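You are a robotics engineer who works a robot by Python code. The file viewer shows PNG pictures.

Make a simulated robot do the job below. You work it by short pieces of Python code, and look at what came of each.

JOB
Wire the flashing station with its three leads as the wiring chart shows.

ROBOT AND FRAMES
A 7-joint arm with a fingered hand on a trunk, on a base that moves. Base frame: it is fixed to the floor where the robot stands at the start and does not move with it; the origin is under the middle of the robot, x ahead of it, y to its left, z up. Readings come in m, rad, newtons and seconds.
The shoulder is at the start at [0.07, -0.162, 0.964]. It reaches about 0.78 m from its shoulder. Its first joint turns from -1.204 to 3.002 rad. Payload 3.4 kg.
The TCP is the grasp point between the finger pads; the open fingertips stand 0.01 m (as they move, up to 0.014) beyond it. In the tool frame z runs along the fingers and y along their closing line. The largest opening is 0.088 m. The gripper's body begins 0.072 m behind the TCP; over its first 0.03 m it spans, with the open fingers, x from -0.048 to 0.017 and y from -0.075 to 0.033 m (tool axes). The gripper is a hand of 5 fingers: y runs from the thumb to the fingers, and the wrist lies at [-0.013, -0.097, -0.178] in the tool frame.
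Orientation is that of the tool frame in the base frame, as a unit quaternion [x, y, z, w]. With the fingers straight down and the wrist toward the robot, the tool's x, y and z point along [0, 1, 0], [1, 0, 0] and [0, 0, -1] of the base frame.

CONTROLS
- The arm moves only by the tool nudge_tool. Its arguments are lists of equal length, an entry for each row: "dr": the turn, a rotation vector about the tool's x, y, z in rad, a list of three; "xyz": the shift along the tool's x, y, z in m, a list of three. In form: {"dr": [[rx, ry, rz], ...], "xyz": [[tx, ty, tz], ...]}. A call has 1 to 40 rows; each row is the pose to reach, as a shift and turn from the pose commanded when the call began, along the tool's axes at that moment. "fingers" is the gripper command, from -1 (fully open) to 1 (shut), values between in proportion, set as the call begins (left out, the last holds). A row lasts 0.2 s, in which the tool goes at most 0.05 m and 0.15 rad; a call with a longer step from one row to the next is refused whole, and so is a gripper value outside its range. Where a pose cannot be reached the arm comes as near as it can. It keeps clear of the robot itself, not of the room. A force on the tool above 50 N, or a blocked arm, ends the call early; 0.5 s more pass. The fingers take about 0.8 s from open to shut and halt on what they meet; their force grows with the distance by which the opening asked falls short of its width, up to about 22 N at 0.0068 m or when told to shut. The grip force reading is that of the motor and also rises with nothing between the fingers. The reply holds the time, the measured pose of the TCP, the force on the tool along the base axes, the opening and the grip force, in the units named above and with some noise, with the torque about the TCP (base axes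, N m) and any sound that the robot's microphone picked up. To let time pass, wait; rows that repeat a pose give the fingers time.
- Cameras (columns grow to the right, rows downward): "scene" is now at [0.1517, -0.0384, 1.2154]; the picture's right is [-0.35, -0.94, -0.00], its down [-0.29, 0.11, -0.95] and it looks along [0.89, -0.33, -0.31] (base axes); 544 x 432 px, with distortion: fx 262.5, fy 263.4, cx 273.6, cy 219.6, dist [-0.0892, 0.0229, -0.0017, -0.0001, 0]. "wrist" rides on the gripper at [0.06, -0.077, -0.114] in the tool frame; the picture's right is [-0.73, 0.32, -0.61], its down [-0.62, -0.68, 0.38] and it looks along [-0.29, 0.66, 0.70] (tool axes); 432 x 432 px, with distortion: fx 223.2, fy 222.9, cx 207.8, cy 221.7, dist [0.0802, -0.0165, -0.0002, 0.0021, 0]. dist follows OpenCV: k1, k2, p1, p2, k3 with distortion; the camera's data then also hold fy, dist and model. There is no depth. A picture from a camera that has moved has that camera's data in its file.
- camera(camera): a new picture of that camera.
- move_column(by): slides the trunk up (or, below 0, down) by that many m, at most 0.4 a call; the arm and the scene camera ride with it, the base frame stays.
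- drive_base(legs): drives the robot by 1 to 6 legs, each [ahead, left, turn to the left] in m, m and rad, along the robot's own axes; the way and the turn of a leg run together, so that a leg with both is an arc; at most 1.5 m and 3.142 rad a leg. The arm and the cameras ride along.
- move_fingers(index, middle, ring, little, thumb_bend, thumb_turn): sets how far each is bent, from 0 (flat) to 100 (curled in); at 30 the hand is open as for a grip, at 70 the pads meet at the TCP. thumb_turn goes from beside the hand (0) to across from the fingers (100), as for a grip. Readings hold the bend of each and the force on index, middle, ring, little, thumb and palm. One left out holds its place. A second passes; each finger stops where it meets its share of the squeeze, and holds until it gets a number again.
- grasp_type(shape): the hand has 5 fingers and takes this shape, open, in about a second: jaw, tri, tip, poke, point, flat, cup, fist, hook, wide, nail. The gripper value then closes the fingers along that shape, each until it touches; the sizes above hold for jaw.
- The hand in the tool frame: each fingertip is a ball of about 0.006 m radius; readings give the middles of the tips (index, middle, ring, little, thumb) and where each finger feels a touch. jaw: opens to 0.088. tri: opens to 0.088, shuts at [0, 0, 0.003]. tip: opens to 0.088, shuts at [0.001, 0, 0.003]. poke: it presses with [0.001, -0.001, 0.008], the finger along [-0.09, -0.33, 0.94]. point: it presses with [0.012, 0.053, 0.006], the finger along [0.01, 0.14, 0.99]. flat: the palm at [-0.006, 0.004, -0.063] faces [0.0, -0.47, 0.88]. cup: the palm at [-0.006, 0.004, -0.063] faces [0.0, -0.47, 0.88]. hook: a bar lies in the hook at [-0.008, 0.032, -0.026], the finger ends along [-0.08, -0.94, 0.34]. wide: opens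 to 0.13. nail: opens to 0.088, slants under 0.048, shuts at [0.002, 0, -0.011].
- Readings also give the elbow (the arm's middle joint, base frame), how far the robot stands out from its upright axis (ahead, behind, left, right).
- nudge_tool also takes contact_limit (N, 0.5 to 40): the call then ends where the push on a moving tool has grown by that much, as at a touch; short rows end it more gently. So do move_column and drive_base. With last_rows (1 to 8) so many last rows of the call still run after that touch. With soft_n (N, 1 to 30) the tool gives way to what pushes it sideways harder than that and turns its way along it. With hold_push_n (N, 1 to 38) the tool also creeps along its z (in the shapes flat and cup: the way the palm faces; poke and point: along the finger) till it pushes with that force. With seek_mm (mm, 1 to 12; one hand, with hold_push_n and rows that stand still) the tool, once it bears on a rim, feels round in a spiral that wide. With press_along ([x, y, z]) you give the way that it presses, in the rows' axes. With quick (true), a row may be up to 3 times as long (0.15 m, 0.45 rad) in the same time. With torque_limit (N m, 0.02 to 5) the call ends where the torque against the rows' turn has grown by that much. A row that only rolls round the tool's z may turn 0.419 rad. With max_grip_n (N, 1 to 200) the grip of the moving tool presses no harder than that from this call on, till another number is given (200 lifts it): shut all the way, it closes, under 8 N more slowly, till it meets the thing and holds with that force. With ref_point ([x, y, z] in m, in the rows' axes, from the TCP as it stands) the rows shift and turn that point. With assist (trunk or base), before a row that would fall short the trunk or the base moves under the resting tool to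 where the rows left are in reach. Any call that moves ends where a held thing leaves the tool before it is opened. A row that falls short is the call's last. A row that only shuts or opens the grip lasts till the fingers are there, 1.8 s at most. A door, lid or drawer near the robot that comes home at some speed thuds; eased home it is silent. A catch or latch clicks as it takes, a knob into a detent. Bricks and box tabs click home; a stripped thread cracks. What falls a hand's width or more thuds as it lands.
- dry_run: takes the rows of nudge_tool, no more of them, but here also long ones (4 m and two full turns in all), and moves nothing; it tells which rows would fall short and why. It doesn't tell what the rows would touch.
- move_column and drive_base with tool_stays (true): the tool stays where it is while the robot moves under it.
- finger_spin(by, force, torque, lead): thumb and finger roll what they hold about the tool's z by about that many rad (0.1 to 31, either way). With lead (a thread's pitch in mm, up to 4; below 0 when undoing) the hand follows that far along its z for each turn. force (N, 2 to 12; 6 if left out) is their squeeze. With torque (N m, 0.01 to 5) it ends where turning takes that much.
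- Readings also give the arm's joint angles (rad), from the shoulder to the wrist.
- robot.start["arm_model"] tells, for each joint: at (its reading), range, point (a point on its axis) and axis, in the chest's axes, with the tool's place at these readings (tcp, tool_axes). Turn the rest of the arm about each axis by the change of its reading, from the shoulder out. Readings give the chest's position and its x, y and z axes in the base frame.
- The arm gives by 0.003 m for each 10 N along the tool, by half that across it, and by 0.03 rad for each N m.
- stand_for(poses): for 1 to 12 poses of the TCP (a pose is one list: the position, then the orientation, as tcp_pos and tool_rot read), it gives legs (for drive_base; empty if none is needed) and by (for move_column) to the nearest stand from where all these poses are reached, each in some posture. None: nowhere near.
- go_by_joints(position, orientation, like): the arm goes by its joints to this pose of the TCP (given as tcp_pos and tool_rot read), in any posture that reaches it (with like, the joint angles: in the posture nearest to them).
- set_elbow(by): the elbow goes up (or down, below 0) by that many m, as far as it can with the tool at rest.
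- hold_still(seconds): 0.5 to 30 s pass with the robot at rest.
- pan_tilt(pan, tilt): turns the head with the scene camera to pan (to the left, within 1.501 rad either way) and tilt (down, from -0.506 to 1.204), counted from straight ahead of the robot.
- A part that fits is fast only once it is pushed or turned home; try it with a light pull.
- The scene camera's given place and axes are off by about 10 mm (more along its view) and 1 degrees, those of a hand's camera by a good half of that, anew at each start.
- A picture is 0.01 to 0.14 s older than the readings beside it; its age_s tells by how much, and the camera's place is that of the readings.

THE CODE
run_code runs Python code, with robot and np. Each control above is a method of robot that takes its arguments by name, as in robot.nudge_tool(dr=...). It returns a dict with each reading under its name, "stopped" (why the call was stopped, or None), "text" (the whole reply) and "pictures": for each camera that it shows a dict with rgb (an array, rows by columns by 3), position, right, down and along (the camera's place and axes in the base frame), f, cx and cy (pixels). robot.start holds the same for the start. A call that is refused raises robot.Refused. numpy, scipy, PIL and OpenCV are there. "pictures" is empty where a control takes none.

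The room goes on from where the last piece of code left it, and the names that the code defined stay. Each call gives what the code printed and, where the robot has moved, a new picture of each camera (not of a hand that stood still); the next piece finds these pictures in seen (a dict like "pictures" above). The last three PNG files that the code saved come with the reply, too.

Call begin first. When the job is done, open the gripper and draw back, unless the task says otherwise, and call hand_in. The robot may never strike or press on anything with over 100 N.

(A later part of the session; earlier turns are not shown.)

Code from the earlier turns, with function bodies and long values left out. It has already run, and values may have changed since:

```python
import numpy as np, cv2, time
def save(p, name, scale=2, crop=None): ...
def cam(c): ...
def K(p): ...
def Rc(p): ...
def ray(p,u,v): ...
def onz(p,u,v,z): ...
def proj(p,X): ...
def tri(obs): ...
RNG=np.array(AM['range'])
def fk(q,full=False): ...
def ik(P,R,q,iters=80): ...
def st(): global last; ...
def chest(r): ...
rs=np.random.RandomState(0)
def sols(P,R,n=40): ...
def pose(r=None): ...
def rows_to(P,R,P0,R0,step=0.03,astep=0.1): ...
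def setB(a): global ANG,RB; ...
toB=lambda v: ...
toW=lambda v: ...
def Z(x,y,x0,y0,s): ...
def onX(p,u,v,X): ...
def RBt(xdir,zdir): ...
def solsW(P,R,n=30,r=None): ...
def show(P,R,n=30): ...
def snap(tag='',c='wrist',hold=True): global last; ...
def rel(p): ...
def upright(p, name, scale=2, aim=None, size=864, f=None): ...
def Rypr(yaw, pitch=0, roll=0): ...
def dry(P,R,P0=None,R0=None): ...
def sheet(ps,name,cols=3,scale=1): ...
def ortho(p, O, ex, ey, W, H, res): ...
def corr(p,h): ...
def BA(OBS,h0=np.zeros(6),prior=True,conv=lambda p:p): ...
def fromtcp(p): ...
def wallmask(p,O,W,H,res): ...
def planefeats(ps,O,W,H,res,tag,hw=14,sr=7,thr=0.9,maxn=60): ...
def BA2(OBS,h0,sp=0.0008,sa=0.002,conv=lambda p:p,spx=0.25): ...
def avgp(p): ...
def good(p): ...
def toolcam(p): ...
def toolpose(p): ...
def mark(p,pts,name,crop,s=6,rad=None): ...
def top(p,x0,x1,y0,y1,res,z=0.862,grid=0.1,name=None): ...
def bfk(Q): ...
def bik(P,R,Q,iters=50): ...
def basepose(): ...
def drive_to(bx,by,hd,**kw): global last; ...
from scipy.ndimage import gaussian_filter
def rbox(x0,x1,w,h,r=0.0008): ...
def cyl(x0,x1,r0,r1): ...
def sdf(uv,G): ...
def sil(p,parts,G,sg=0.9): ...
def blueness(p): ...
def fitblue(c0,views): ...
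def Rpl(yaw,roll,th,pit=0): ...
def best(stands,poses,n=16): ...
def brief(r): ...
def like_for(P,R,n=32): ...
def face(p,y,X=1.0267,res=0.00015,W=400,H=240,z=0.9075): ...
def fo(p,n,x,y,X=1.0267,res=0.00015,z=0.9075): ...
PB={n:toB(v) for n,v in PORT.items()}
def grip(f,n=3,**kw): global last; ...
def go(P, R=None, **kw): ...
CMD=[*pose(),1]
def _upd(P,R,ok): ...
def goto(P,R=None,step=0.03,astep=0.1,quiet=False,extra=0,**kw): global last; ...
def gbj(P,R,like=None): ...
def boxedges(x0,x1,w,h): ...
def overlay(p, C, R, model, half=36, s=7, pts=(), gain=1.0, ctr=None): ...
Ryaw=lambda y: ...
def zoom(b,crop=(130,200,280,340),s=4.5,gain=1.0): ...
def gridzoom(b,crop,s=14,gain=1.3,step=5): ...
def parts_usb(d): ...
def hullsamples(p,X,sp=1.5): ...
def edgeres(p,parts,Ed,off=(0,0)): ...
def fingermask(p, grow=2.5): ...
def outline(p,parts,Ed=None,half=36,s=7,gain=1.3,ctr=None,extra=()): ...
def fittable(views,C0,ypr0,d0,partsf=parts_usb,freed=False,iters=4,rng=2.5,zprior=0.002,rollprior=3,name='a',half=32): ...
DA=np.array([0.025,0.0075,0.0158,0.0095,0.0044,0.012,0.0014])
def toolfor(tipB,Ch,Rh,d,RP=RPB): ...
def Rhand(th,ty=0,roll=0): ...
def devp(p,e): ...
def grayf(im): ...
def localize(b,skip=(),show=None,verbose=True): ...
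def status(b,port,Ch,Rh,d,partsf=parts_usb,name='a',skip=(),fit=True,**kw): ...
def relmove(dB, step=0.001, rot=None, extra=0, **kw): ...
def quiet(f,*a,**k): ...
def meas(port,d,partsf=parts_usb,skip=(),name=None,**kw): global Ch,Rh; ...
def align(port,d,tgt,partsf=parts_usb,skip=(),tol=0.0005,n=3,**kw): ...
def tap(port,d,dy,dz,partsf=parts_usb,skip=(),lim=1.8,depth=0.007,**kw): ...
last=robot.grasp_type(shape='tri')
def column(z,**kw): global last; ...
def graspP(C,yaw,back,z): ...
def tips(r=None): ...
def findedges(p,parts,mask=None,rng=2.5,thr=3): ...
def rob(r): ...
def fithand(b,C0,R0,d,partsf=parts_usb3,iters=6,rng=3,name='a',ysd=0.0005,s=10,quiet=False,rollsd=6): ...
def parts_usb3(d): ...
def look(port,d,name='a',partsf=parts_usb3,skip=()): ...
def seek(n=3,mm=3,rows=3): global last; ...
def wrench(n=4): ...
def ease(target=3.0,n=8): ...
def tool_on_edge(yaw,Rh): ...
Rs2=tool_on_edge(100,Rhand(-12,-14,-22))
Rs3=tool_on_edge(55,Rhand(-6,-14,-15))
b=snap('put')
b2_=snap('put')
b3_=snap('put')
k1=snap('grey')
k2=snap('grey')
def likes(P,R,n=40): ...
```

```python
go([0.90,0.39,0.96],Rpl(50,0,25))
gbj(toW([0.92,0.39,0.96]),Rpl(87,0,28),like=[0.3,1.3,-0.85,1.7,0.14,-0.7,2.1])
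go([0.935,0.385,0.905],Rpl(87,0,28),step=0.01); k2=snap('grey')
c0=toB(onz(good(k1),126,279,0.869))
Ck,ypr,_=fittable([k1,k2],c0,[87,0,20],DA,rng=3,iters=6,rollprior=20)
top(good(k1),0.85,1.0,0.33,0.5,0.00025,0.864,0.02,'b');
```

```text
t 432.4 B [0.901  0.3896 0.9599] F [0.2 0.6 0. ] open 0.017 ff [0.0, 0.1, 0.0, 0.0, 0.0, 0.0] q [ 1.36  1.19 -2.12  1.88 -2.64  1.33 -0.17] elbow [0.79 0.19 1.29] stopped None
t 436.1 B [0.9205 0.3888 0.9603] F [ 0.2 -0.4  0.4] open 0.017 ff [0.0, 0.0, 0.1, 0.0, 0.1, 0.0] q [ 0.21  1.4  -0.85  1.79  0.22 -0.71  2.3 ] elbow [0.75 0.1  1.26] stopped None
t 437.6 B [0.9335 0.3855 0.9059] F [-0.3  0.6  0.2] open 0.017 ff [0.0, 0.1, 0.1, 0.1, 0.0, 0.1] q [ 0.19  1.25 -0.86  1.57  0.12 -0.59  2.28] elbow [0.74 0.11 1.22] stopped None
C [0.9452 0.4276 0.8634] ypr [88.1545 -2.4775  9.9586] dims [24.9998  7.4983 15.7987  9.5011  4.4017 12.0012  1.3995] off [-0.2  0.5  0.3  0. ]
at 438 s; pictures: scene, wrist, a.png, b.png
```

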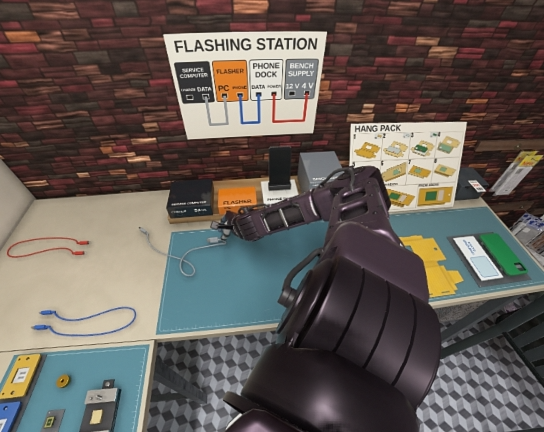

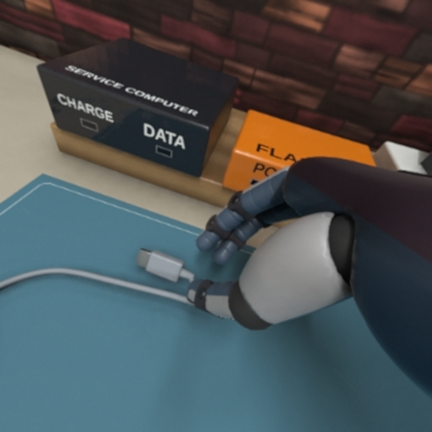

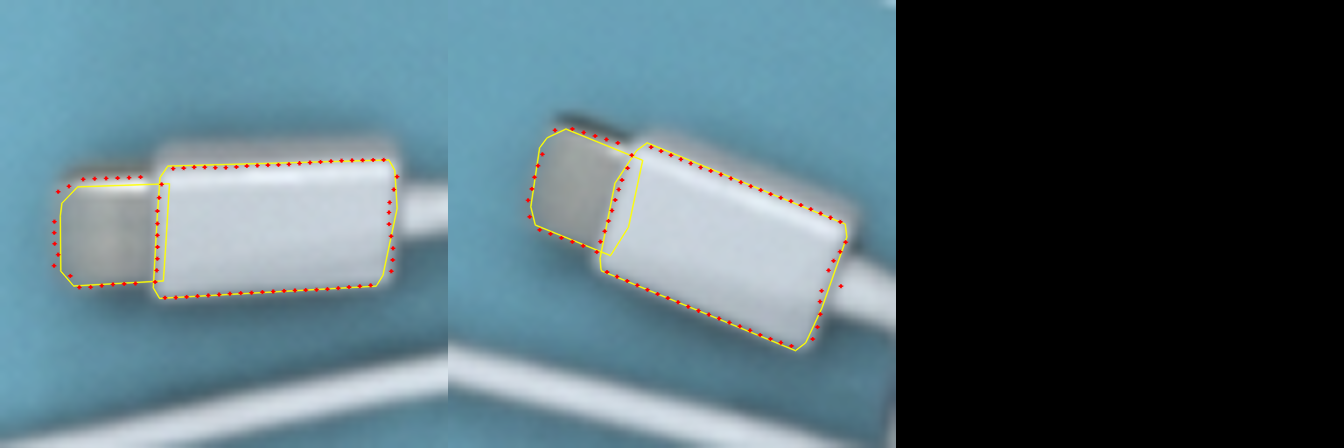

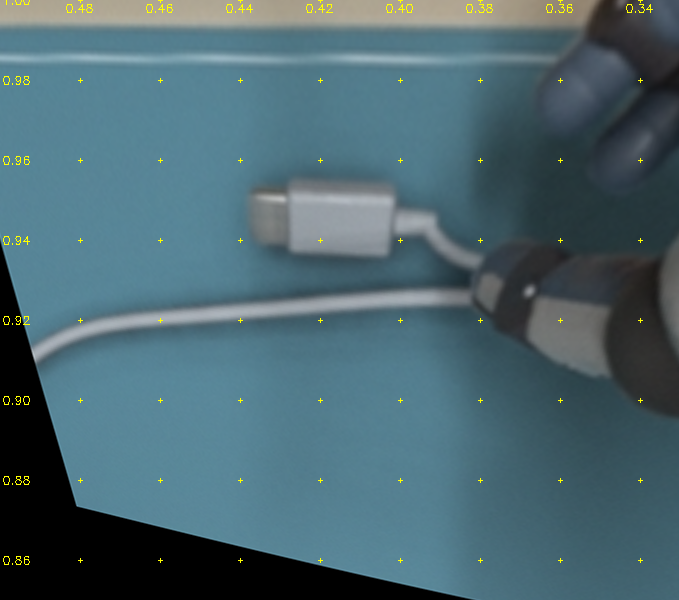

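```python
Ck,ypr,_=fittable([k1,k2],[0.9432,0.4268,0.8695],[88,0,32],DA,rng=1.5,iters=5,rollprior=20,zprior=0.0004)
```

```text
C [0.9433 0.4269 0.8681] ypr [88.6472 -3.6505  7.6389] dims [24.9989  7.4982 15.7987  9.5004  4.4017 12.0012  1.3998] off [-1.1  0.8  0.5  0.8]
at 438 s; pictures: a.png
```

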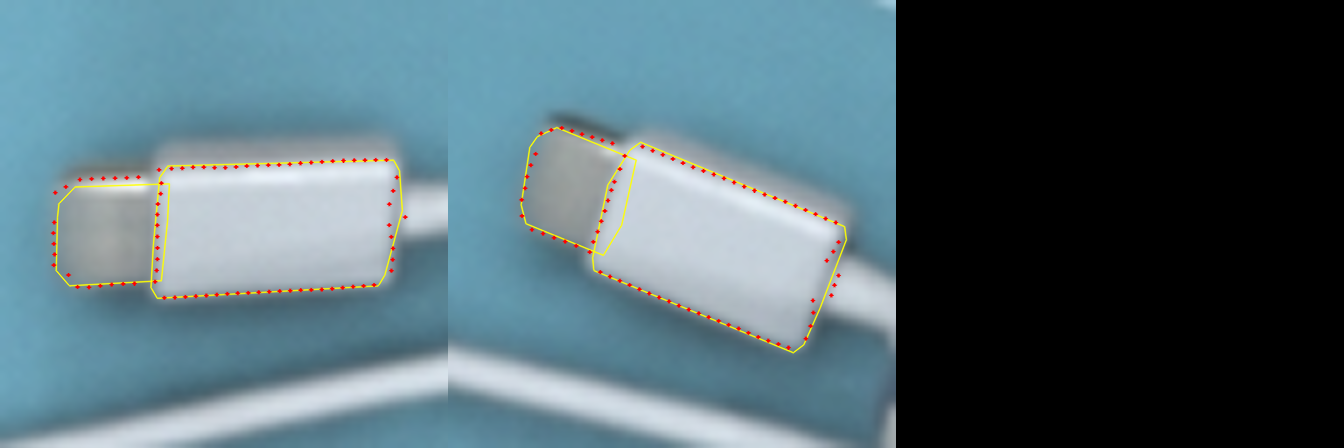

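```python
_fe=findedges; CHROMA=[False]
def findedges(p,parts,mask=None,rng=2.5,thr=3):
    if CHROMA[0]:
        q=dict(p); im=gaussian_filter(np.asarray(p['rgb']).astype(float),(0.5,0.5,0)); q['rgb']=700*im/(im.sum(2,keepdims=True)+30); p=q
    return _fe(p,parts,mask,rng,thr)
CHROMA[0]=True
Ck,ypr,_=fittable([k1,k2],[0.9435,0.4268,0.8695],[88,0,32],DA,rng=2,iters=5,rollprior=20,zprior=0.0004)
CHROMA[0]=False
```

```text
C [0.9426 0.4274 0.8699] ypr [86.3678  3.1111 42.805 ] dims [25.0005  7.5006 15.8015  9.5002  4.3999 11.9995  1.4005] off [-0.3 -0.8  2.   0.3]
at 438 s; pictures: a.png
```

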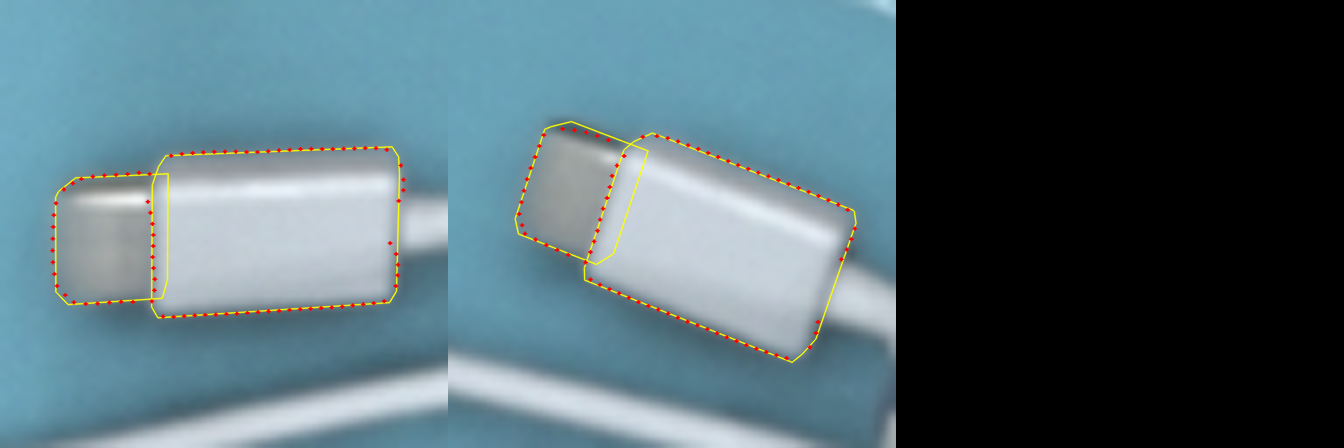

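```python
CMD[:]=[*toolpose(k2),3]
grip(0.85,2)
Rw=Rpl(87,0,12)
go([0.945,0.465,0.90],Rw,step=0.012)
go([0.945,0.465,0.8735],Rw,step=0.002,contact_limit=2)
relmove([-0.042,0,0.0003],step=0.004)
relmove([0.005,0,0.03],step=0.01)
go([0.935,0.385,0.905],Rpl(87,0,28),step=0.015); grip(0.5,2); k3=snap('grey')
CHROMA[0]=True
Ck,ypr,_=fittable([k3],[0.943,0.4272,0.8697],[87,0,35],DA,rng=3,iters=5,rollprior=5,zprior=0.0002)
CHROMA[0]=False
```

```text
t 439.0 B [0.9334 0.3853 0.9062] F [-0.2  0.1 -0. ] open 0.0065 ff [0.0, 0.0, 0.0, 0.1, 0.1, 0.1] q [ 0.19  1.25 -0.86  1.57  0.13 -0.59  2.28] elbow [0.74 0.11 1.22] stopped None
t 440.9 B [0.9466 0.4661 0.8991] F [-0.8 -0.1 -0.9] open 0.0061 ff [0.0, 0.0, 0.0, 0.0, 0.0, 0.0] q [ 0.59  0.96 -0.98  1.35  0.39 -0.97  1.74] elbow [0.75 0.2  1.18] stopped None
t 444.2 B [0.9474 0.467  0.8731] F [ 0.   0.6 -0.2] open 0.0061 ff [0.0, 0.1, 0.0, 0.0, 0.0, 0.0] q [ 0.56  0.91 -0.98  1.25  0.36 -0.91  1.75] elbow [0.74 0.21 1.16] stopped None
t 446.8 B [0.904  0.4656 0.8715] F [-0.4  0.4 -0.4] open 0.0061 ff [0.0, 0.0, 0.0, 0.1, 0.0, 0.0] q [ 0.49  0.93 -0.97  1.44  0.28 -1.03  1.87] elbow [0.74 0.2  1.16] stopped None
t 448.0 B [0.9095 0.4655 0.904 ] F [ 0.1 -0.1 -0.1] open 0.0061 ff [0.0, 0.0, 0.0, 0.0, 0.1, 0.0] q [ 0.51  0.98 -0.94  1.53  0.33 -1.09  1.83] elbow [0.75 0.19 1.17] stopped None
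t 449.9 B [0.936  0.3859 0.9056] F [ 0.3 -0.2  0.6] open 0.0061 ff [0.0, 0.0, 0.0, 0.0, 0.0, 0.0] q [ 0.15  1.23 -0.79  1.56  0.14 -0.6   2.24] elbow [0.74 0.11 1.21] stopped None
t 450.8 B [0.936  0.3859 0.9055] F [ 0.2 -0.   0.1] open 0.021 ff [0.0, 0.0, 0.0, 0.0, 0.0, 0.1] q [ 0.15  1.23 -0.79  1.56  0.14 -0.6   2.24] elbow [0.74 0.11 1.21] stopped None
C [0.9307 0.4735 0.8697] ypr [100.5605   0.      35.    ] dims [25.   7.5 15.8  9.5  4.4 12.   1.4] off [-0.  0.]
at 451 s; pictures: scene, wrist, a.png
```

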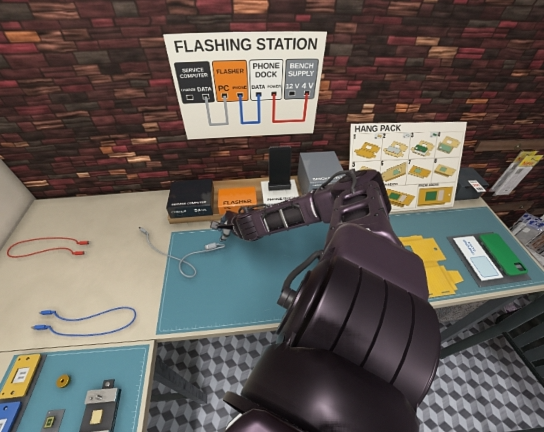

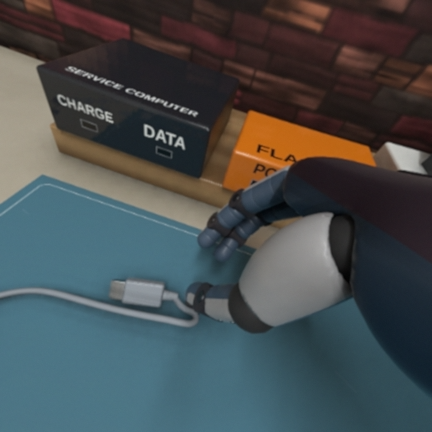

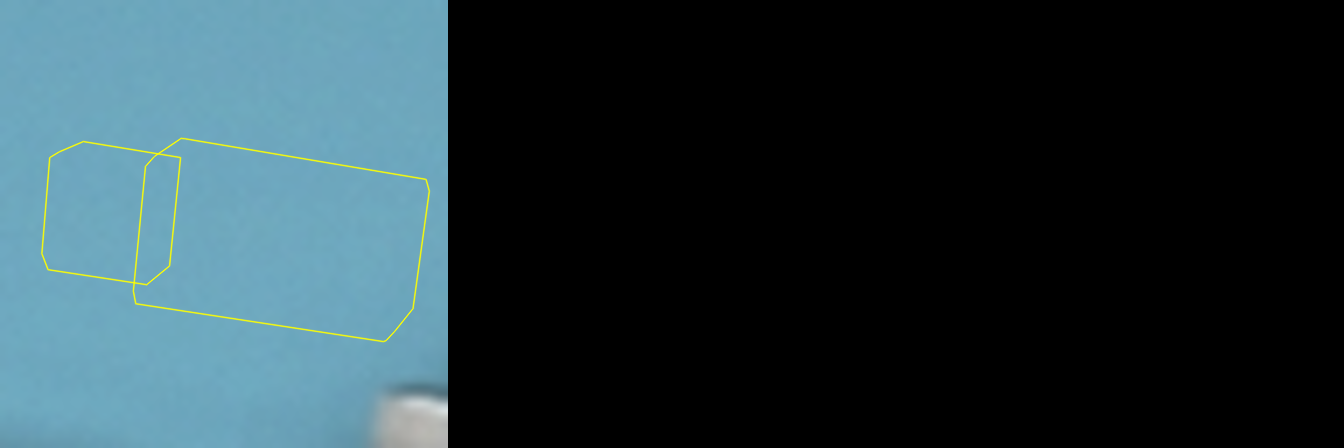

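```python
c0=toB(onz(good(k3),124,291,0.8697)); c1=toB(onz(good(k3),163,295,0.8697)); print(c0,c1)
yw=np.degrees(np.arctan2(*(c0-c1)[[1,0]]))
CHROMA[0]=True
Ck,ypr,_=fittable([k3],c0,[yw,0,35],DA,rng=3,iters=5,rollprior=5,zprior=0.0002)
CHROMA[0]=False
top(good(k3),0.84,0.97,0.33,0.5,0.00025,0.864,0.02,'b');
```

```text
[0.9174 0.4325 0.8697] [0.9233 0.4076 0.8697]
C [0.918  0.4325 0.8697] ypr [101.7798   2.7492  39.1909] dims [25.0002  7.5007 15.8012  9.4992  4.3993 11.9987  1.4006] off [ 0.1 -0.1]
at 451 s; pictures: a.png, b.png
```

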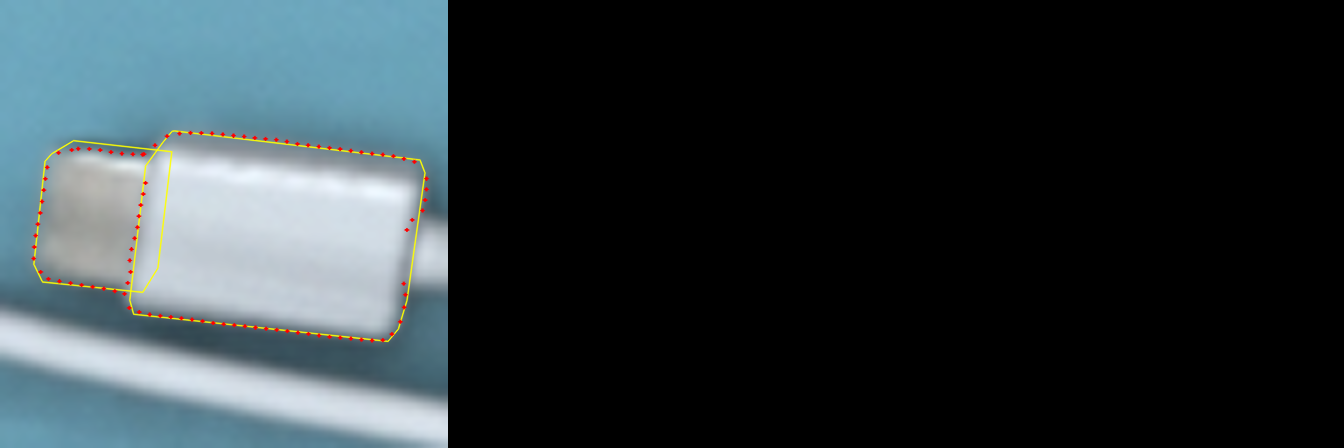

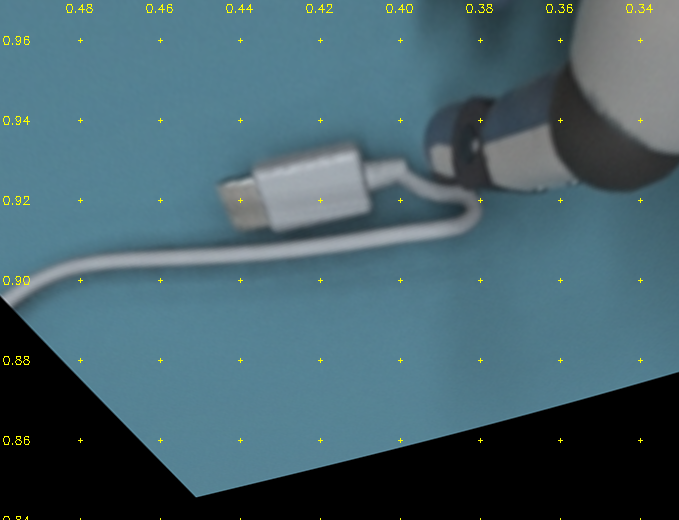

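```python
CMD[:]=[*toolpose(k3),3]
Rg=Rpl(102,0,12); Pg=graspP(Ck,102,0.0135,0.8765)+0.002*np.array([0.978,0.208,0])
go(Pg+[0,0,0.02],Rg,step=0.012)
go(Pg+[0,0,-0.001],Rg,step=0.0015,contact_limit=1.5); k5=snap('grey')
grip(0.7,3); k6=snap('grey')
grip(1.0,5,max_grip_n=7); k7=snap('grey'); tips()
sheet([zoom(x,(140,210,260,320),4,gain=1.3) for x in (k5,k6,k7)],'a',3)
```

```text
t 452.7 B [0.9222 0.4197 0.8951] F [-0.5  0.1 -0.6] open 0.021 ff [0.0, 0.0, 0.0, 0.0, 0.0, 0.0] q [ 0.46  1.16 -1.03  1.52  0.4  -0.73  1.68] elbow [0.75 0.15 1.21] stopped None
t 455.9 B [0.9228 0.4186 0.8747] F [ 0.3 -0.1 -0.5] open 0.021 ff [0.0, 0.0, 0.1, 0.1, 0.0, 0.1] q [ 0.44  1.11 -1.02  1.44  0.36 -0.69  1.69] elbow [0.75 0.15 1.2 ] stopped None
t 458.0 B [0.9229 0.4186 0.8748] F [ 0.  -0.1 -0.1] open 0.0133 ff [0.0, 0.0, 0.0, 0.0, 0.0, 0.1] q [ 0.44  1.11 -1.02  1.44  0.36 -0.69  1.69] elbow [0.75 0.15 1.2 ] stopped None
t 460.1 B [0.9229 0.4186 0.8747] F [0.2 0.1 0.1] open 0.0054 ff [3.5, 3.0, 0.1, 0.0, 6.4, 0.0] q [ 0.44  1.11 -1.02  1.44  0.36 -0.69  1.69] elbow [0.75 0.15 1.2 ] stopped None
   >> touch: [[0.0071, 0.0027, 0.0028], [-0.0084, 0.0028, 0.0034], -, -, [0.0001, -0.005, 0.0021]]
   tips [[0.0067, 0.0077, 0.003], [-0.0078, 0.0076, 0.0038], [0.0001, -0.0092, 0.0021]] gf 7.4
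at 461 s; pictures: scene, wrist, a.png
```

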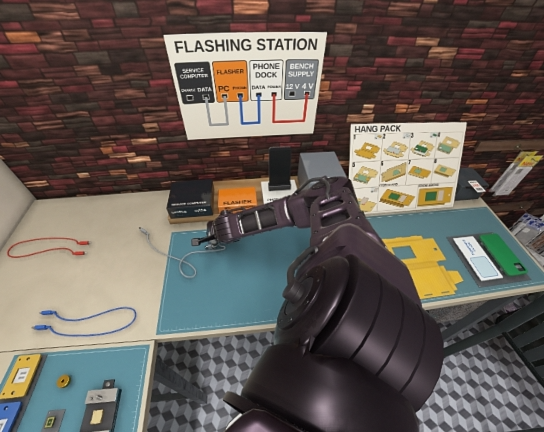

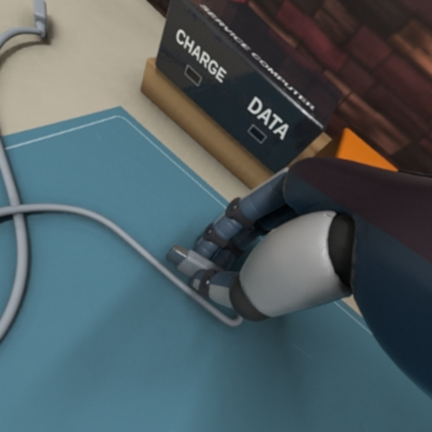

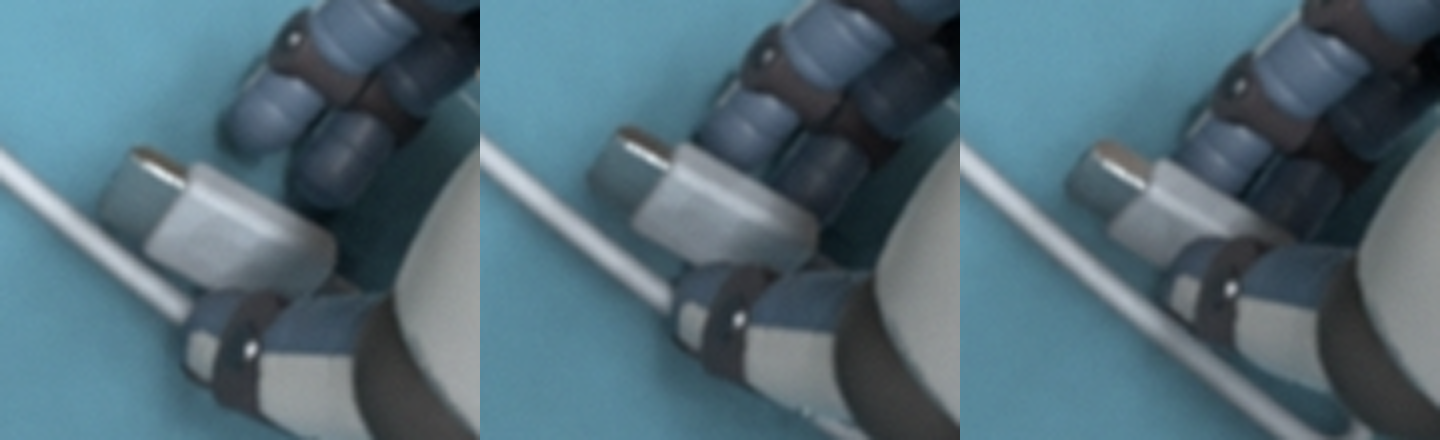

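```python
relmove([0,0,0.015],step=0.005)
for yw in (45,55,65):
    print(yw,dry(toW([0.955,0.40,0.888]),Rpl(yw,0,12))[:100].split('\n')[0],'|',dry(toW([0.955,0.40,0.873]),Rpl(yw,0,28))[:100].split('\n')[0])
```

```text
t 461.8 B [0.9238 0.42   0.889 ] F [-0.3 -0.3  0. ] open 0.0069 ff [2.7, 3.2, 0.0, 0.0, 6.0, 0.0] q [ 0.44  1.14 -1.02  1.49  0.39 -0.71  1.68] elbow [0.75 0.15 1.2 ] stopped None
   >> touch: [[0.0068, 0.0029, 0.0028], [-0.0063, 0.0027, 0.0017], -, -, [0.0001, -0.0053, 0.0015]]
45 every row is in reach | every row is in reach
55 every row is in reach | every row is in reach
65 every row is in reach | every row is in reach
at 462 s; pictures: scene, wrist
```

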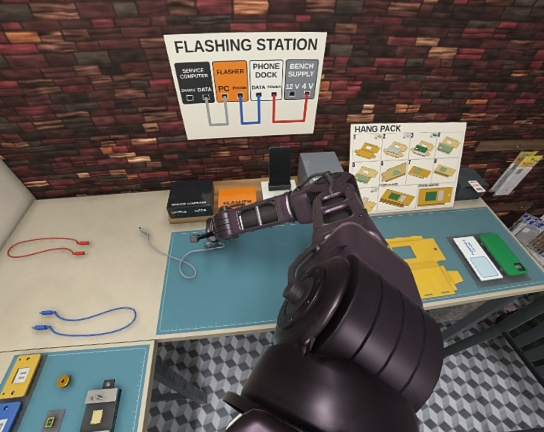

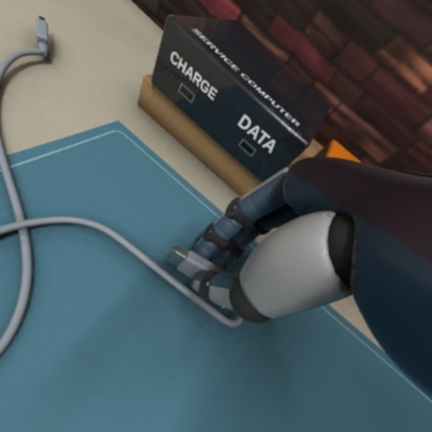

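```python
go([0.955,0.40,0.889],Rpl(50,0,12),step=0.008,astep=0.07)
b=snap('held'); Ch,Rh=fithand(b,np.array([0.0125,-0.001,0.008]),Rhand(12,0,0),DA,partsf=parts_usb,name='b')
go([0.955,0.40,0.872],Rpl(50,0,12),step=0.001,contact_limit=1.5)
grip(0.75,3); grip(0.52,3,max_grip_n=200); k5=snap('grey')
P,R=toolpose(k5); c0=toB(P+R@Ch); print(c0)
CHROMA[0]=True
Ck,ypr,_=fittable([k5],[c0[0],c0[1],0.8695],[50,0,10],DA,rng=3,iters=5,rollprior=15,zprior=0.0002)
CHROMA[0]=False
```

```text
t 464.7 B [0.9543 0.3993 0.8881] F [0.3 0.1 0.3] open 0.007 ff [2.7, 3.1, 0.1, 0.1, 5.9, 0.1] q [ 0.52  0.9  -0.86  1.3   0.36 -1.36  2.19] elbow [0.74 0.21 1.16] stopped None
   >> touch: [[0.0075, 0.0027, 0.0034], [-0.0069, 0.0028, 0.0022], -, -, [0.0005, -0.0055, 0.0018]]
C [ 0.0122 -0.0014  0.01  ] tip [ 0.0214 -0.0011  0.0121] theta 13.0 toward +y 1.3 roll 5.9 pinch in plug [-0.0135 -0.0001  0.005 ] sd [0.3 0.5 0.7 1.1 1.7 1.3] rms 0.46
t 469.2 B [0.9523 0.3993 0.8751] F [-0.2  0.5  1.1] open 0.0062 ff [2.5, 3.2, 0.1, 0.0, 6.0, 0.0] q [ 0.52  0.87 -0.87  1.24  0.34 -1.32  2.19] elbow [0.73 0.21 1.16] stopped stopped in row 17: the force on the tool changed by as much as was asked; the commanded pose now lies on the row's line, as far along as the tool got
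   >> touch: [[0.0074, 0.002, 0.0042], [-0.0076, 0.0026, 0.0023], -, -, [-0.0002, -0.0061, 0.0024]]
   >> stopped in row 17: the force on the tool changed by as much as was asked; the commanded pose now lies on the row's line, as far along as the tool got
t 470.8 B [0.9524 0.3994 0.8749] F [-0.1  0.1  0.1] open 0.0093 ff [0.0, 0.0, 0.0, 0.0, 0.0, 0.0] q [ 0.52  0.87 -0.87  1.24  0.34 -1.32  2.19] elbow [0.74 0.21 1.15] stopped None
t 472.0 B [0.9525 0.3993 0.875 ] F [ 0.2 -0.1 -0.1] open 0.019 ff [0.0, 0.1, 0.1, 0.0, 0.0, 0.0] q [ 0.52  0.87 -0.87  1.24  0.34 -1.32  2.19] elbow [0.73 0.21 1.15] stopped None
[0.9616 0.4109 0.8672]
C [0.9603 0.4124 0.8695] ypr [53.6938  2.0036 29.4228] dims [25.      7.5004 15.8007  9.4996  4.3999 11.9997  1.4004] off [ 0.2 -0.2]
at 473 s; pictures: scene, wrist, b.png, a.png
```

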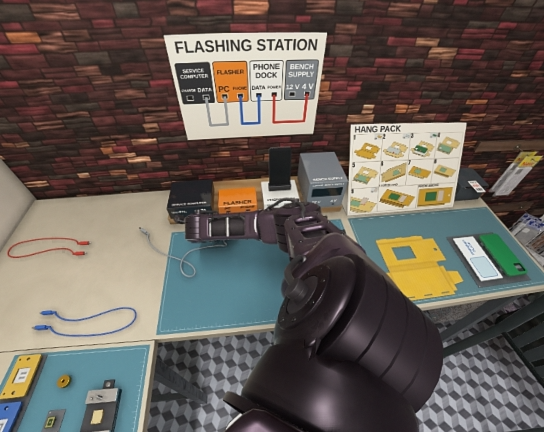

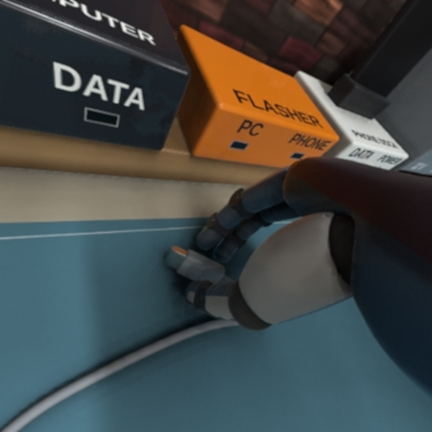

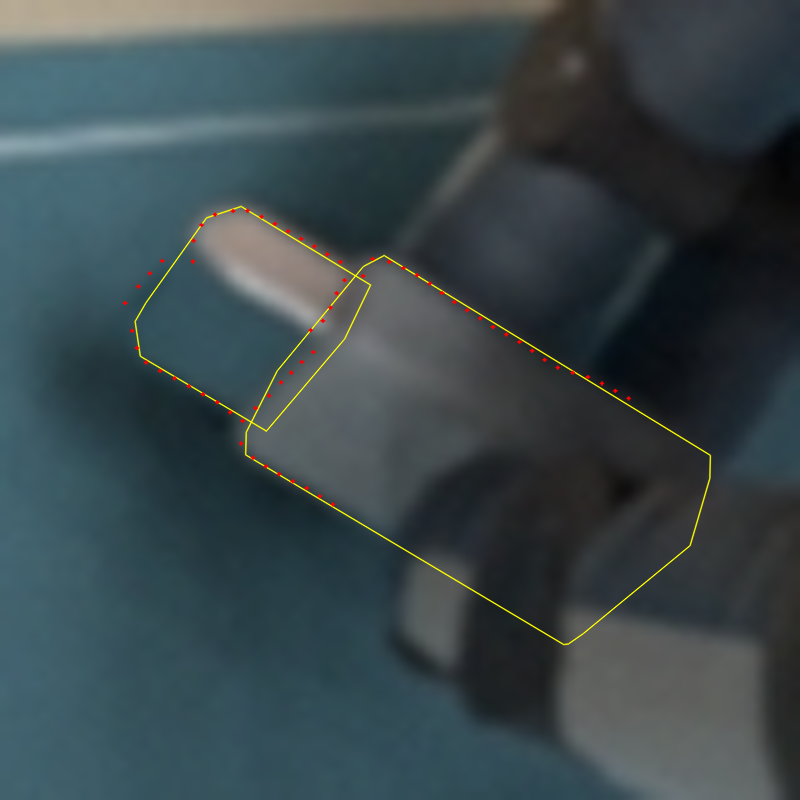

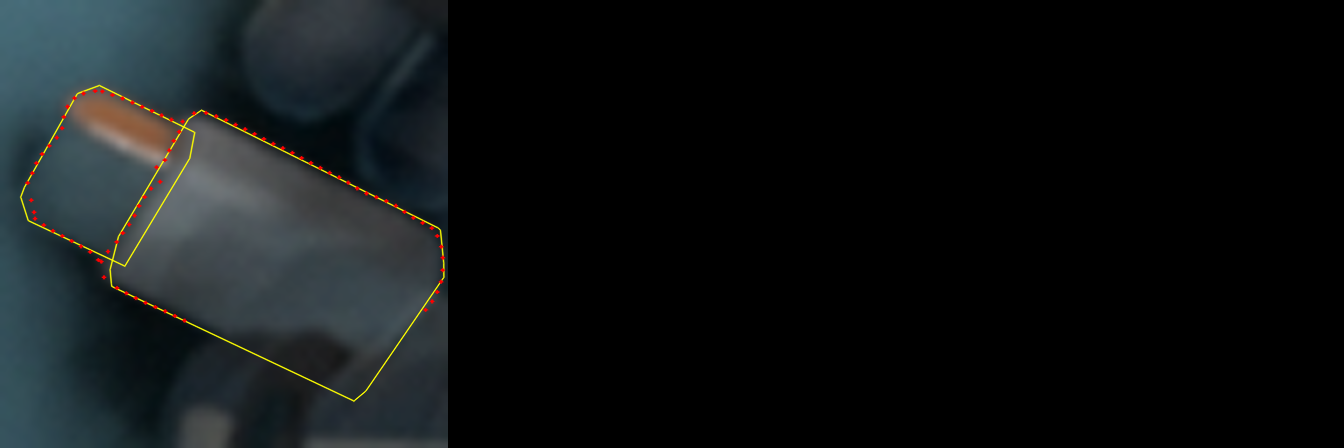

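```python
CMD[:]=[P,R,3]
Rg=Rpl(52,0,28); Pg=graspP(Ck,52,0.0152,0.873)+0.001*np.array([0.788,-0.616,0])
go(Pg+[0,0,0.004],Rg,step=0.002,astep=0.05)
go(Pg+[0,0,-0.003],Rg,step=0.0008,contact_limit=1.5); k5=snap('grey'); P,R=toolpose(k5); print(toB(P),Pg,last.get('touch'))
CHROMA[0]=True
Ck2,ypr,_=fittable([k5],Ck,[52,0,20],DA,rng=3,iters=5,rollprior=15,zprior=0.0002)
CHROMA[0]=False
print('plug front from TCP (along,left)',(Ck2-toB(P))@np.array([[0.616,0.788,0],[-0.788,0.616,0]]).T)
```

```text
t 474.1 B [0.9515 0.3992 0.8779] F [ 0.1 -1.1  0.3] open 0.019 ff [0.0, 0.0, 0.1, 0.0, 0.0, 0.0] q [ 0.34  0.95 -0.82  1.4   0.14 -1.15  2.49] elbow [0.73 0.17 1.15] stopped None
t 476.3 B [0.9526 0.4006 0.8735] F [ 0.4 -0.4  1.1] open 0.019 ff [0.0, 0.1, 0.0, 0.1, 0.0, 0.0] q [ 0.34  0.94 -0.82  1.39  0.13 -1.14  2.49] elbow [0.73 0.17 1.15] stopped stopped in row 8: the force on the tool changed by as much as was asked; the commanded pose now lies on the row's line, as far along as the tool got
   >> stopped in row 8: the force on the tool changed by as much as was asked; the commanded pose now lies on the row's line, as far along as the tool got
[0.9529 0.3997 0.8745] [0.9517 0.3998 0.873 ] None
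C [0.9597 0.4139 0.8697] ypr [55.973   0.5742 18.8005] dims [25.0015  7.5005 15.8006  9.4993  4.3996 11.9995  1.4005] off [ 0.1 -3.1]
plug front from TCP (along,left) [0.0154 0.0034]
at 477 s; pictures: scene, wrist, a.png
```

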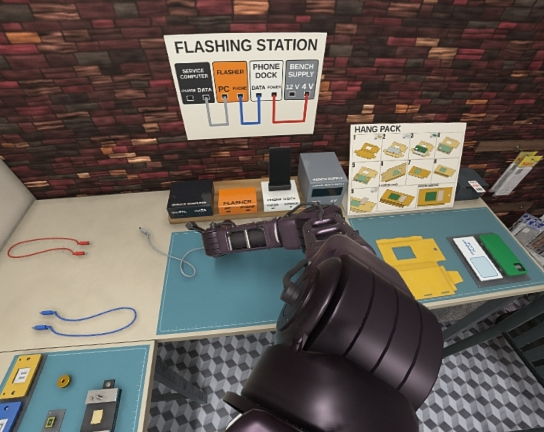

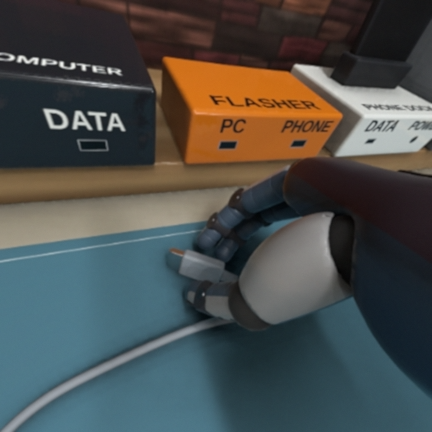

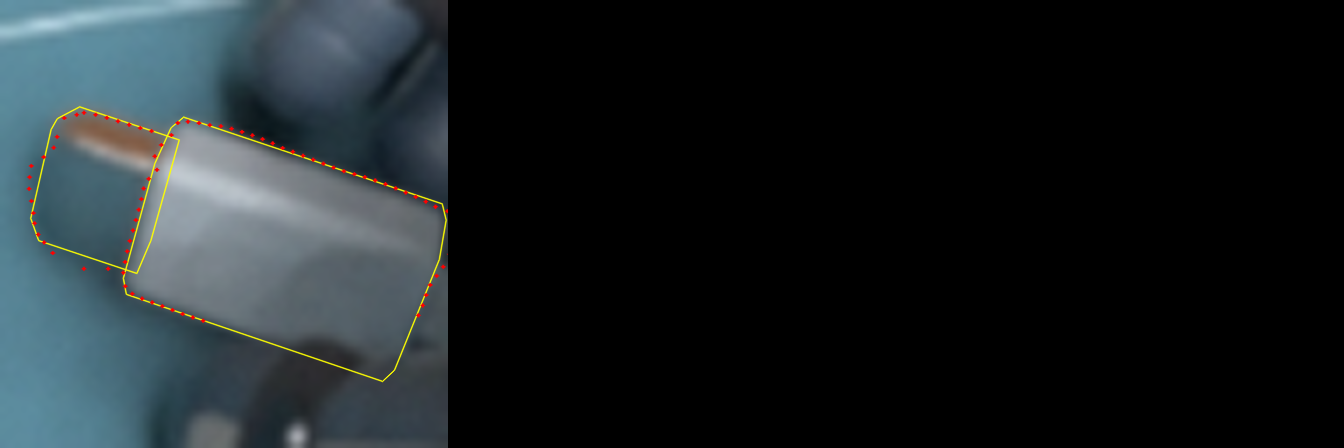

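```python
relmove([-0.0008,0.0006,0.0003])
grip(0.72,3); grip(1.0,5,max_grip_n=8); tips()
grip(1.0,3,max_grip_n=12); tips()
relmove([0,0,0.02],step=0.005)
b=snap('held'); Ch,Rh=fithand(b,np.array([0.0115,0,0.011]),Rhand(28,0,0),DA,partsf=parts_usb,name='a'); tips()
```

```text
t 477.9 B [0.9514 0.4013 0.8733] F [ 0.6 -0.6  1.3] open 0.0191 ff [0.1, 1.4, 0.1, 0.1, 0.0, 0.0] q [ 0.34  0.94 -0.82  1.39  0.13 -1.14  2.49] elbow [0.73 0.17 1.15] stopped None
   >> touch: [-, [-0.0098, 0.0148, 0.01], -, -, -]
t 479.5 B [0.9513 0.4016 0.8728] F [ 0.1 -0.1  0.4] open 0.0136 ff [0.1, 0.2, 0.0, 0.0, 0.4, 0.1] q [ 0.34  0.93 -0.82  1.39  0.13 -1.14  2.49] elbow [0.72 0.18 1.15] stopped None
   >> touch: [-, [-0.0114, 0.0103, 0.0083], -, -, -]
t 480.6 B [0.9513 0.4016 0.8728] F [-0.1 -0.1 -0. ] open 0.0119 ff [2.2, 1.8, 0.1, 0.0, 4.1, 0.0] q [ 0.34  0.93 -0.82  1.39  0.13 -1.14  2.49] elbow [0.72 0.18 1.15] stopped None
   >> touch: [[0.0068, 0.0059, 0.0012], [-0.0081, 0.0062, 0.0014], -, -, [0.0012, -0.0023, 0.0019]]
   tips [[0.0073, 0.0095, 0.003], [-0.0071, 0.0109, 0.0022], [-0.0002, -0.0068, 0.0009]] gf 8.2
t 481.4 B [0.9513 0.4016 0.8729] F [-0.1  0.1  0.2] open 0.0093 ff [4.4, 4.3, 0.0, 0.0, 8.7, 0.1] q [ 0.34  0.93 -0.82  1.39  0.13 -1.14  2.49] elbow [0.72 0.18 1.15] stopped None
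   >> touch: [[0.0076, 0.0057, 0.0015], [-0.0082, 0.0056, 0.0022], -, -, [-0.0005, -0.0014, 0.0018]]
   tips [[0.0073, 0.0095, 0.003], [-0.0076, 0.0105, 0.0028], [-0.0004, -0.0063, -0.0001]] gf 11.8
t 482.8 B [0.9512 0.4001 0.8938] F [-0.3  0.9 -0.4] open 0.0084 ff [4.7, 4.0, 0.0, 0.0, 8.7, 0.0] q [ 0.34  0.98 -0.8   1.46  0.16 -1.19  2.48] elbow [0.73 0.17 1.16] stopped None
   >> touch: [[0.0071, 0.0057, 0.0028], [-0.0076, 0.0064, 0.0017], -, -, [0.0002, -0.0016, 0.0019]]
C [ 0.0111 -0.0005  0.0127] tip [ 0.0195 -0.0015  0.0171] theta 27.8 toward +y -6.4 roll 7.4 pinch in plug [-0.0156 -0.0001  0.0043] sd [0.3 0.4 0.7 1.2 1.4 1.1] rms 0.42
   tips [[0.0073, 0.0095, 0.003], [-0.0088, 0.0104, 0.0019], [-0.0004, -0.0063, -0.0001]] gf 12.0
at 483 s; pictures: scene, wrist, a.png
```

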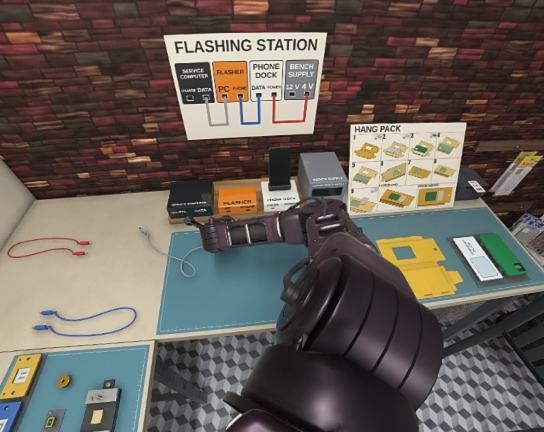

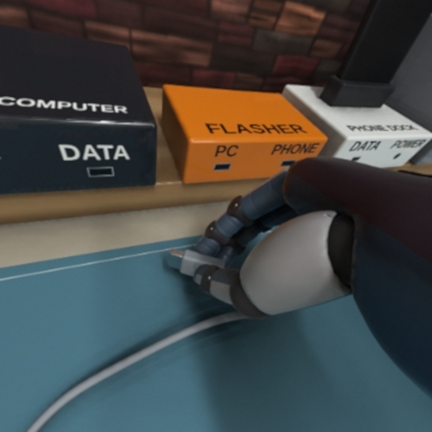

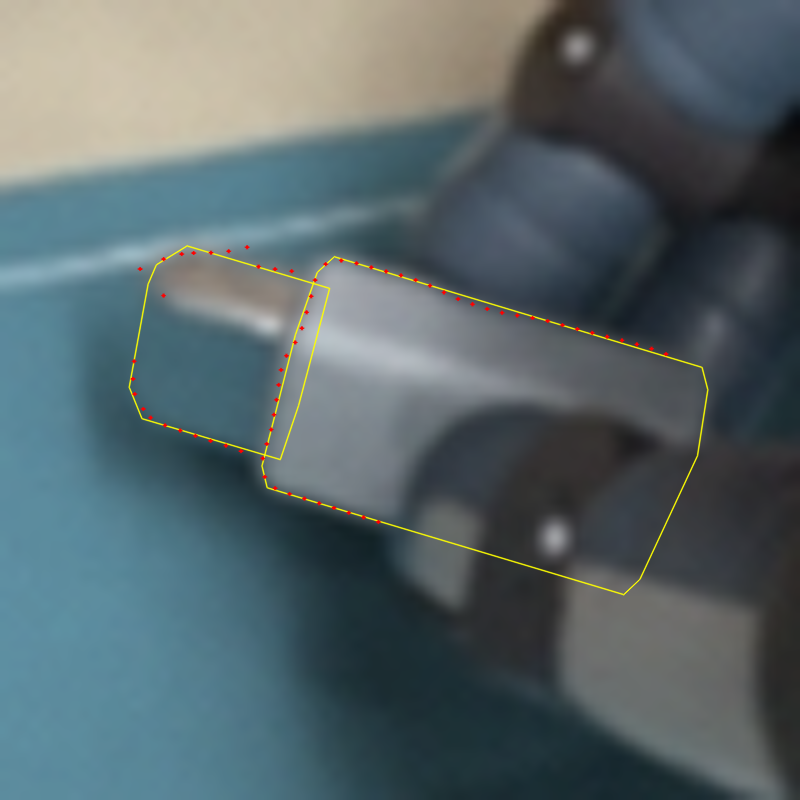

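```python
go([0.93,0.42,0.95],Rpl(45,15,28),step=0.015)
Pi,Ri=toolfor(PB['cd']+[-0.07,0,0.04],Ch,Rh,DA)
print(dry(toW(Pi),Ri))
column(1.27,tool_stays=True)
print(dry(toW(Pi),Ri)); tips()
```

```text
t 484.8 B [0.9294 0.4204 0.9492] F [-0.9  0.7  0.6] open 0.0084 ff [4.6, 4.0, 0.0, 0.0, 8.6, 0.0] q [ 0.34  1.07 -0.65  1.66  0.47 -1.3   2.5 ] elbow [0.74 0.15 1.19] stopped None
   >> touch: [[0.0071, 0.0055, 0.0034], [-0.0087, 0.0054, 0.0016], -, -, [0.0, -0.0027, 0.0018]]
every row is in reach
fingertips at the last pose, as now bent (base frame): [[0.984, -0.331, 0.94], [0.979, -0.318, 0.94], [0.924, -0.322, 0.963], [0.917, -0.314, 0.965], [0.983, -0.325, 0.955]]
t 486.4 B [0.9295 0.4203 0.9494] F [1.2 0.2 0.3] open 0.0092 ff [5.2, 3.9, 0.0, 0.0, 9.2, 0.0] q [ 0.43  1.18 -0.66  1.79  0.6  -1.41  2.5 ] elbow [0.76 0.14 1.16] stopped None
   >> touch: [[0.007, 0.006, 0.0023], [-0.0076, 0.0055, 0.0019], -, -, [-0.0001, -0.0014, 0.0021]]
chest 1.2709
every row is in reach
fingertips at the last pose, as now bent (base frame): [[0.983, -0.332, 0.939], [0.979, -0.317, 0.939], [0.923, -0.322, 0.963], [0.917, -0.314, 0.965], [0.983, -0.325, 0.954]]
   tips [[0.0074, 0.0089, 0.0025], [-0.0079, 0.0102, 0.0035], [-0.0004, -0.0063, -0.0001]] gf 11.7
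at 486 s; pictures: scene, wrist
```

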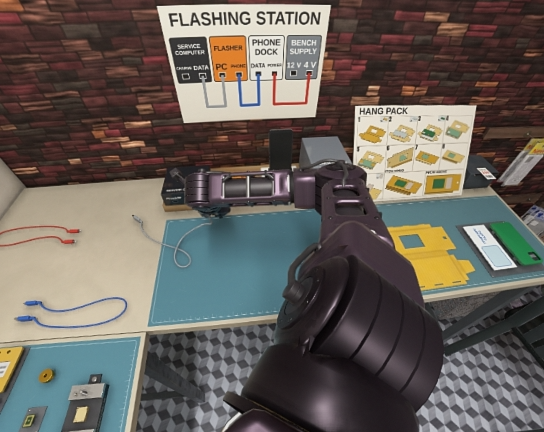

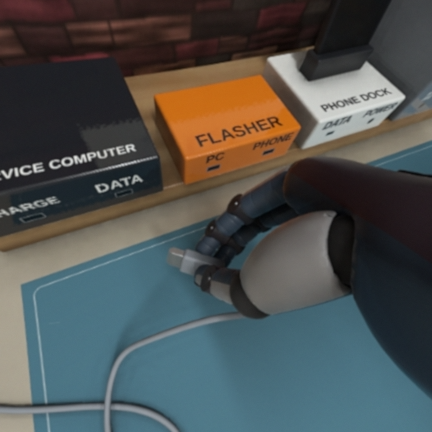

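```python
go(Pi,Ri,step=0.012,astep=0.07); tips()
b=snap('held'); Ch,Rh=fithand(b,Ch,Rh,DA,name='b')
Pi,Ri=toolfor(PB['cd']+[-0.02,0,0.002],Ch,Rh,DA)
print(dry(toW(Pi+[0.035,0,0]),Ri)[:80])
go(Pi,Ri,step=0.008,extra=1); tips()
b=snap('held'); P,R,Ch,Rh,off=status(b,'cd',Ch,Rh,DA)
```

```text
t 490.9 B [0.9339 0.4474 0.9484] F [0.3 0.7 0.1] open 0.0075 ff [4.8, 4.3, 0.0, 0.0, 8.8, 0.0] q [-0.11  0.87  0.14  1.7   1.   -0.91  3.01] elbow [0.69 0.11 1.07] stopped None
   >> touch: [[0.0067, 0.0067, 0.0026], [-0.0074, 0.0059, 0.0017], -, -, [0.001, -0.0016, 0.0014]]
   tips [[0.007, 0.0099, 0.0028], [-0.0073, 0.0102, 0.0039], [0.0015, -0.0064, 0.0019]] gf 11.6
C [0.012  0.0011 0.0136] tip [0.0204 0.0007 0.0181] theta 28.2 toward +y -2.4 roll 4.8 pinch in plug [-0.0154  0.0002  0.0045] sd [0.3 0.4 0.7 1.1 1.3 1.1] rms 0.43
every row is in reach
fingertips at the last pose, as now bent (base frame): [[1
t 493.6 B [0.9788 0.4453 0.911 ] F [-0.5 -0.3  0.1] open 0.0072 ff [5.1, 4.6, 0.0, 0.0, 9.5, 0.1] q [ 0.03  0.74  0.17  1.39  1.07 -0.82  2.64] elbow [0.68 0.15 1.04] stopped None
   >> touch: [[0.007, 0.0057, 0.0031], [-0.0067, 0.0062, 0.0023], -, -, [0.0014, -0.0022, 0.0026]]
   tips [[0.007, 0.0099, 0.0028], [-0.0073, 0.0102, 0.0039], [0.0015, -0.0064, 0.0019]] gf 12.3
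feat [('cdL', [-0.0, 0.8], 0.94), ('pc', [1.8, -0.4], 0.98), ('pcL', [1.4, -0.2], 0.93)] shift B [ 0.659   0.3758 -0.5959] left [ 0.5 -0.1 -0.4  0.1  0.  -0. ]
C [0.012  0.001  0.0134] tip [0.0203 0.0006 0.018 ] theta 28.9 toward +y -2.5 roll 4.6 pinch in plug [-0.0151  0.0001  0.004 ] sd [0.3 0.4 0.7 1.  1.3 1.1] rms 0.31
tip - port (mm) [-20.2  -2.4   0.4] yaw 0.9 pitch up 0.0 wide axis [ 0.015 -1.     0.008]
at 494 s; pictures: scene, wrist, b.png, a.png
```

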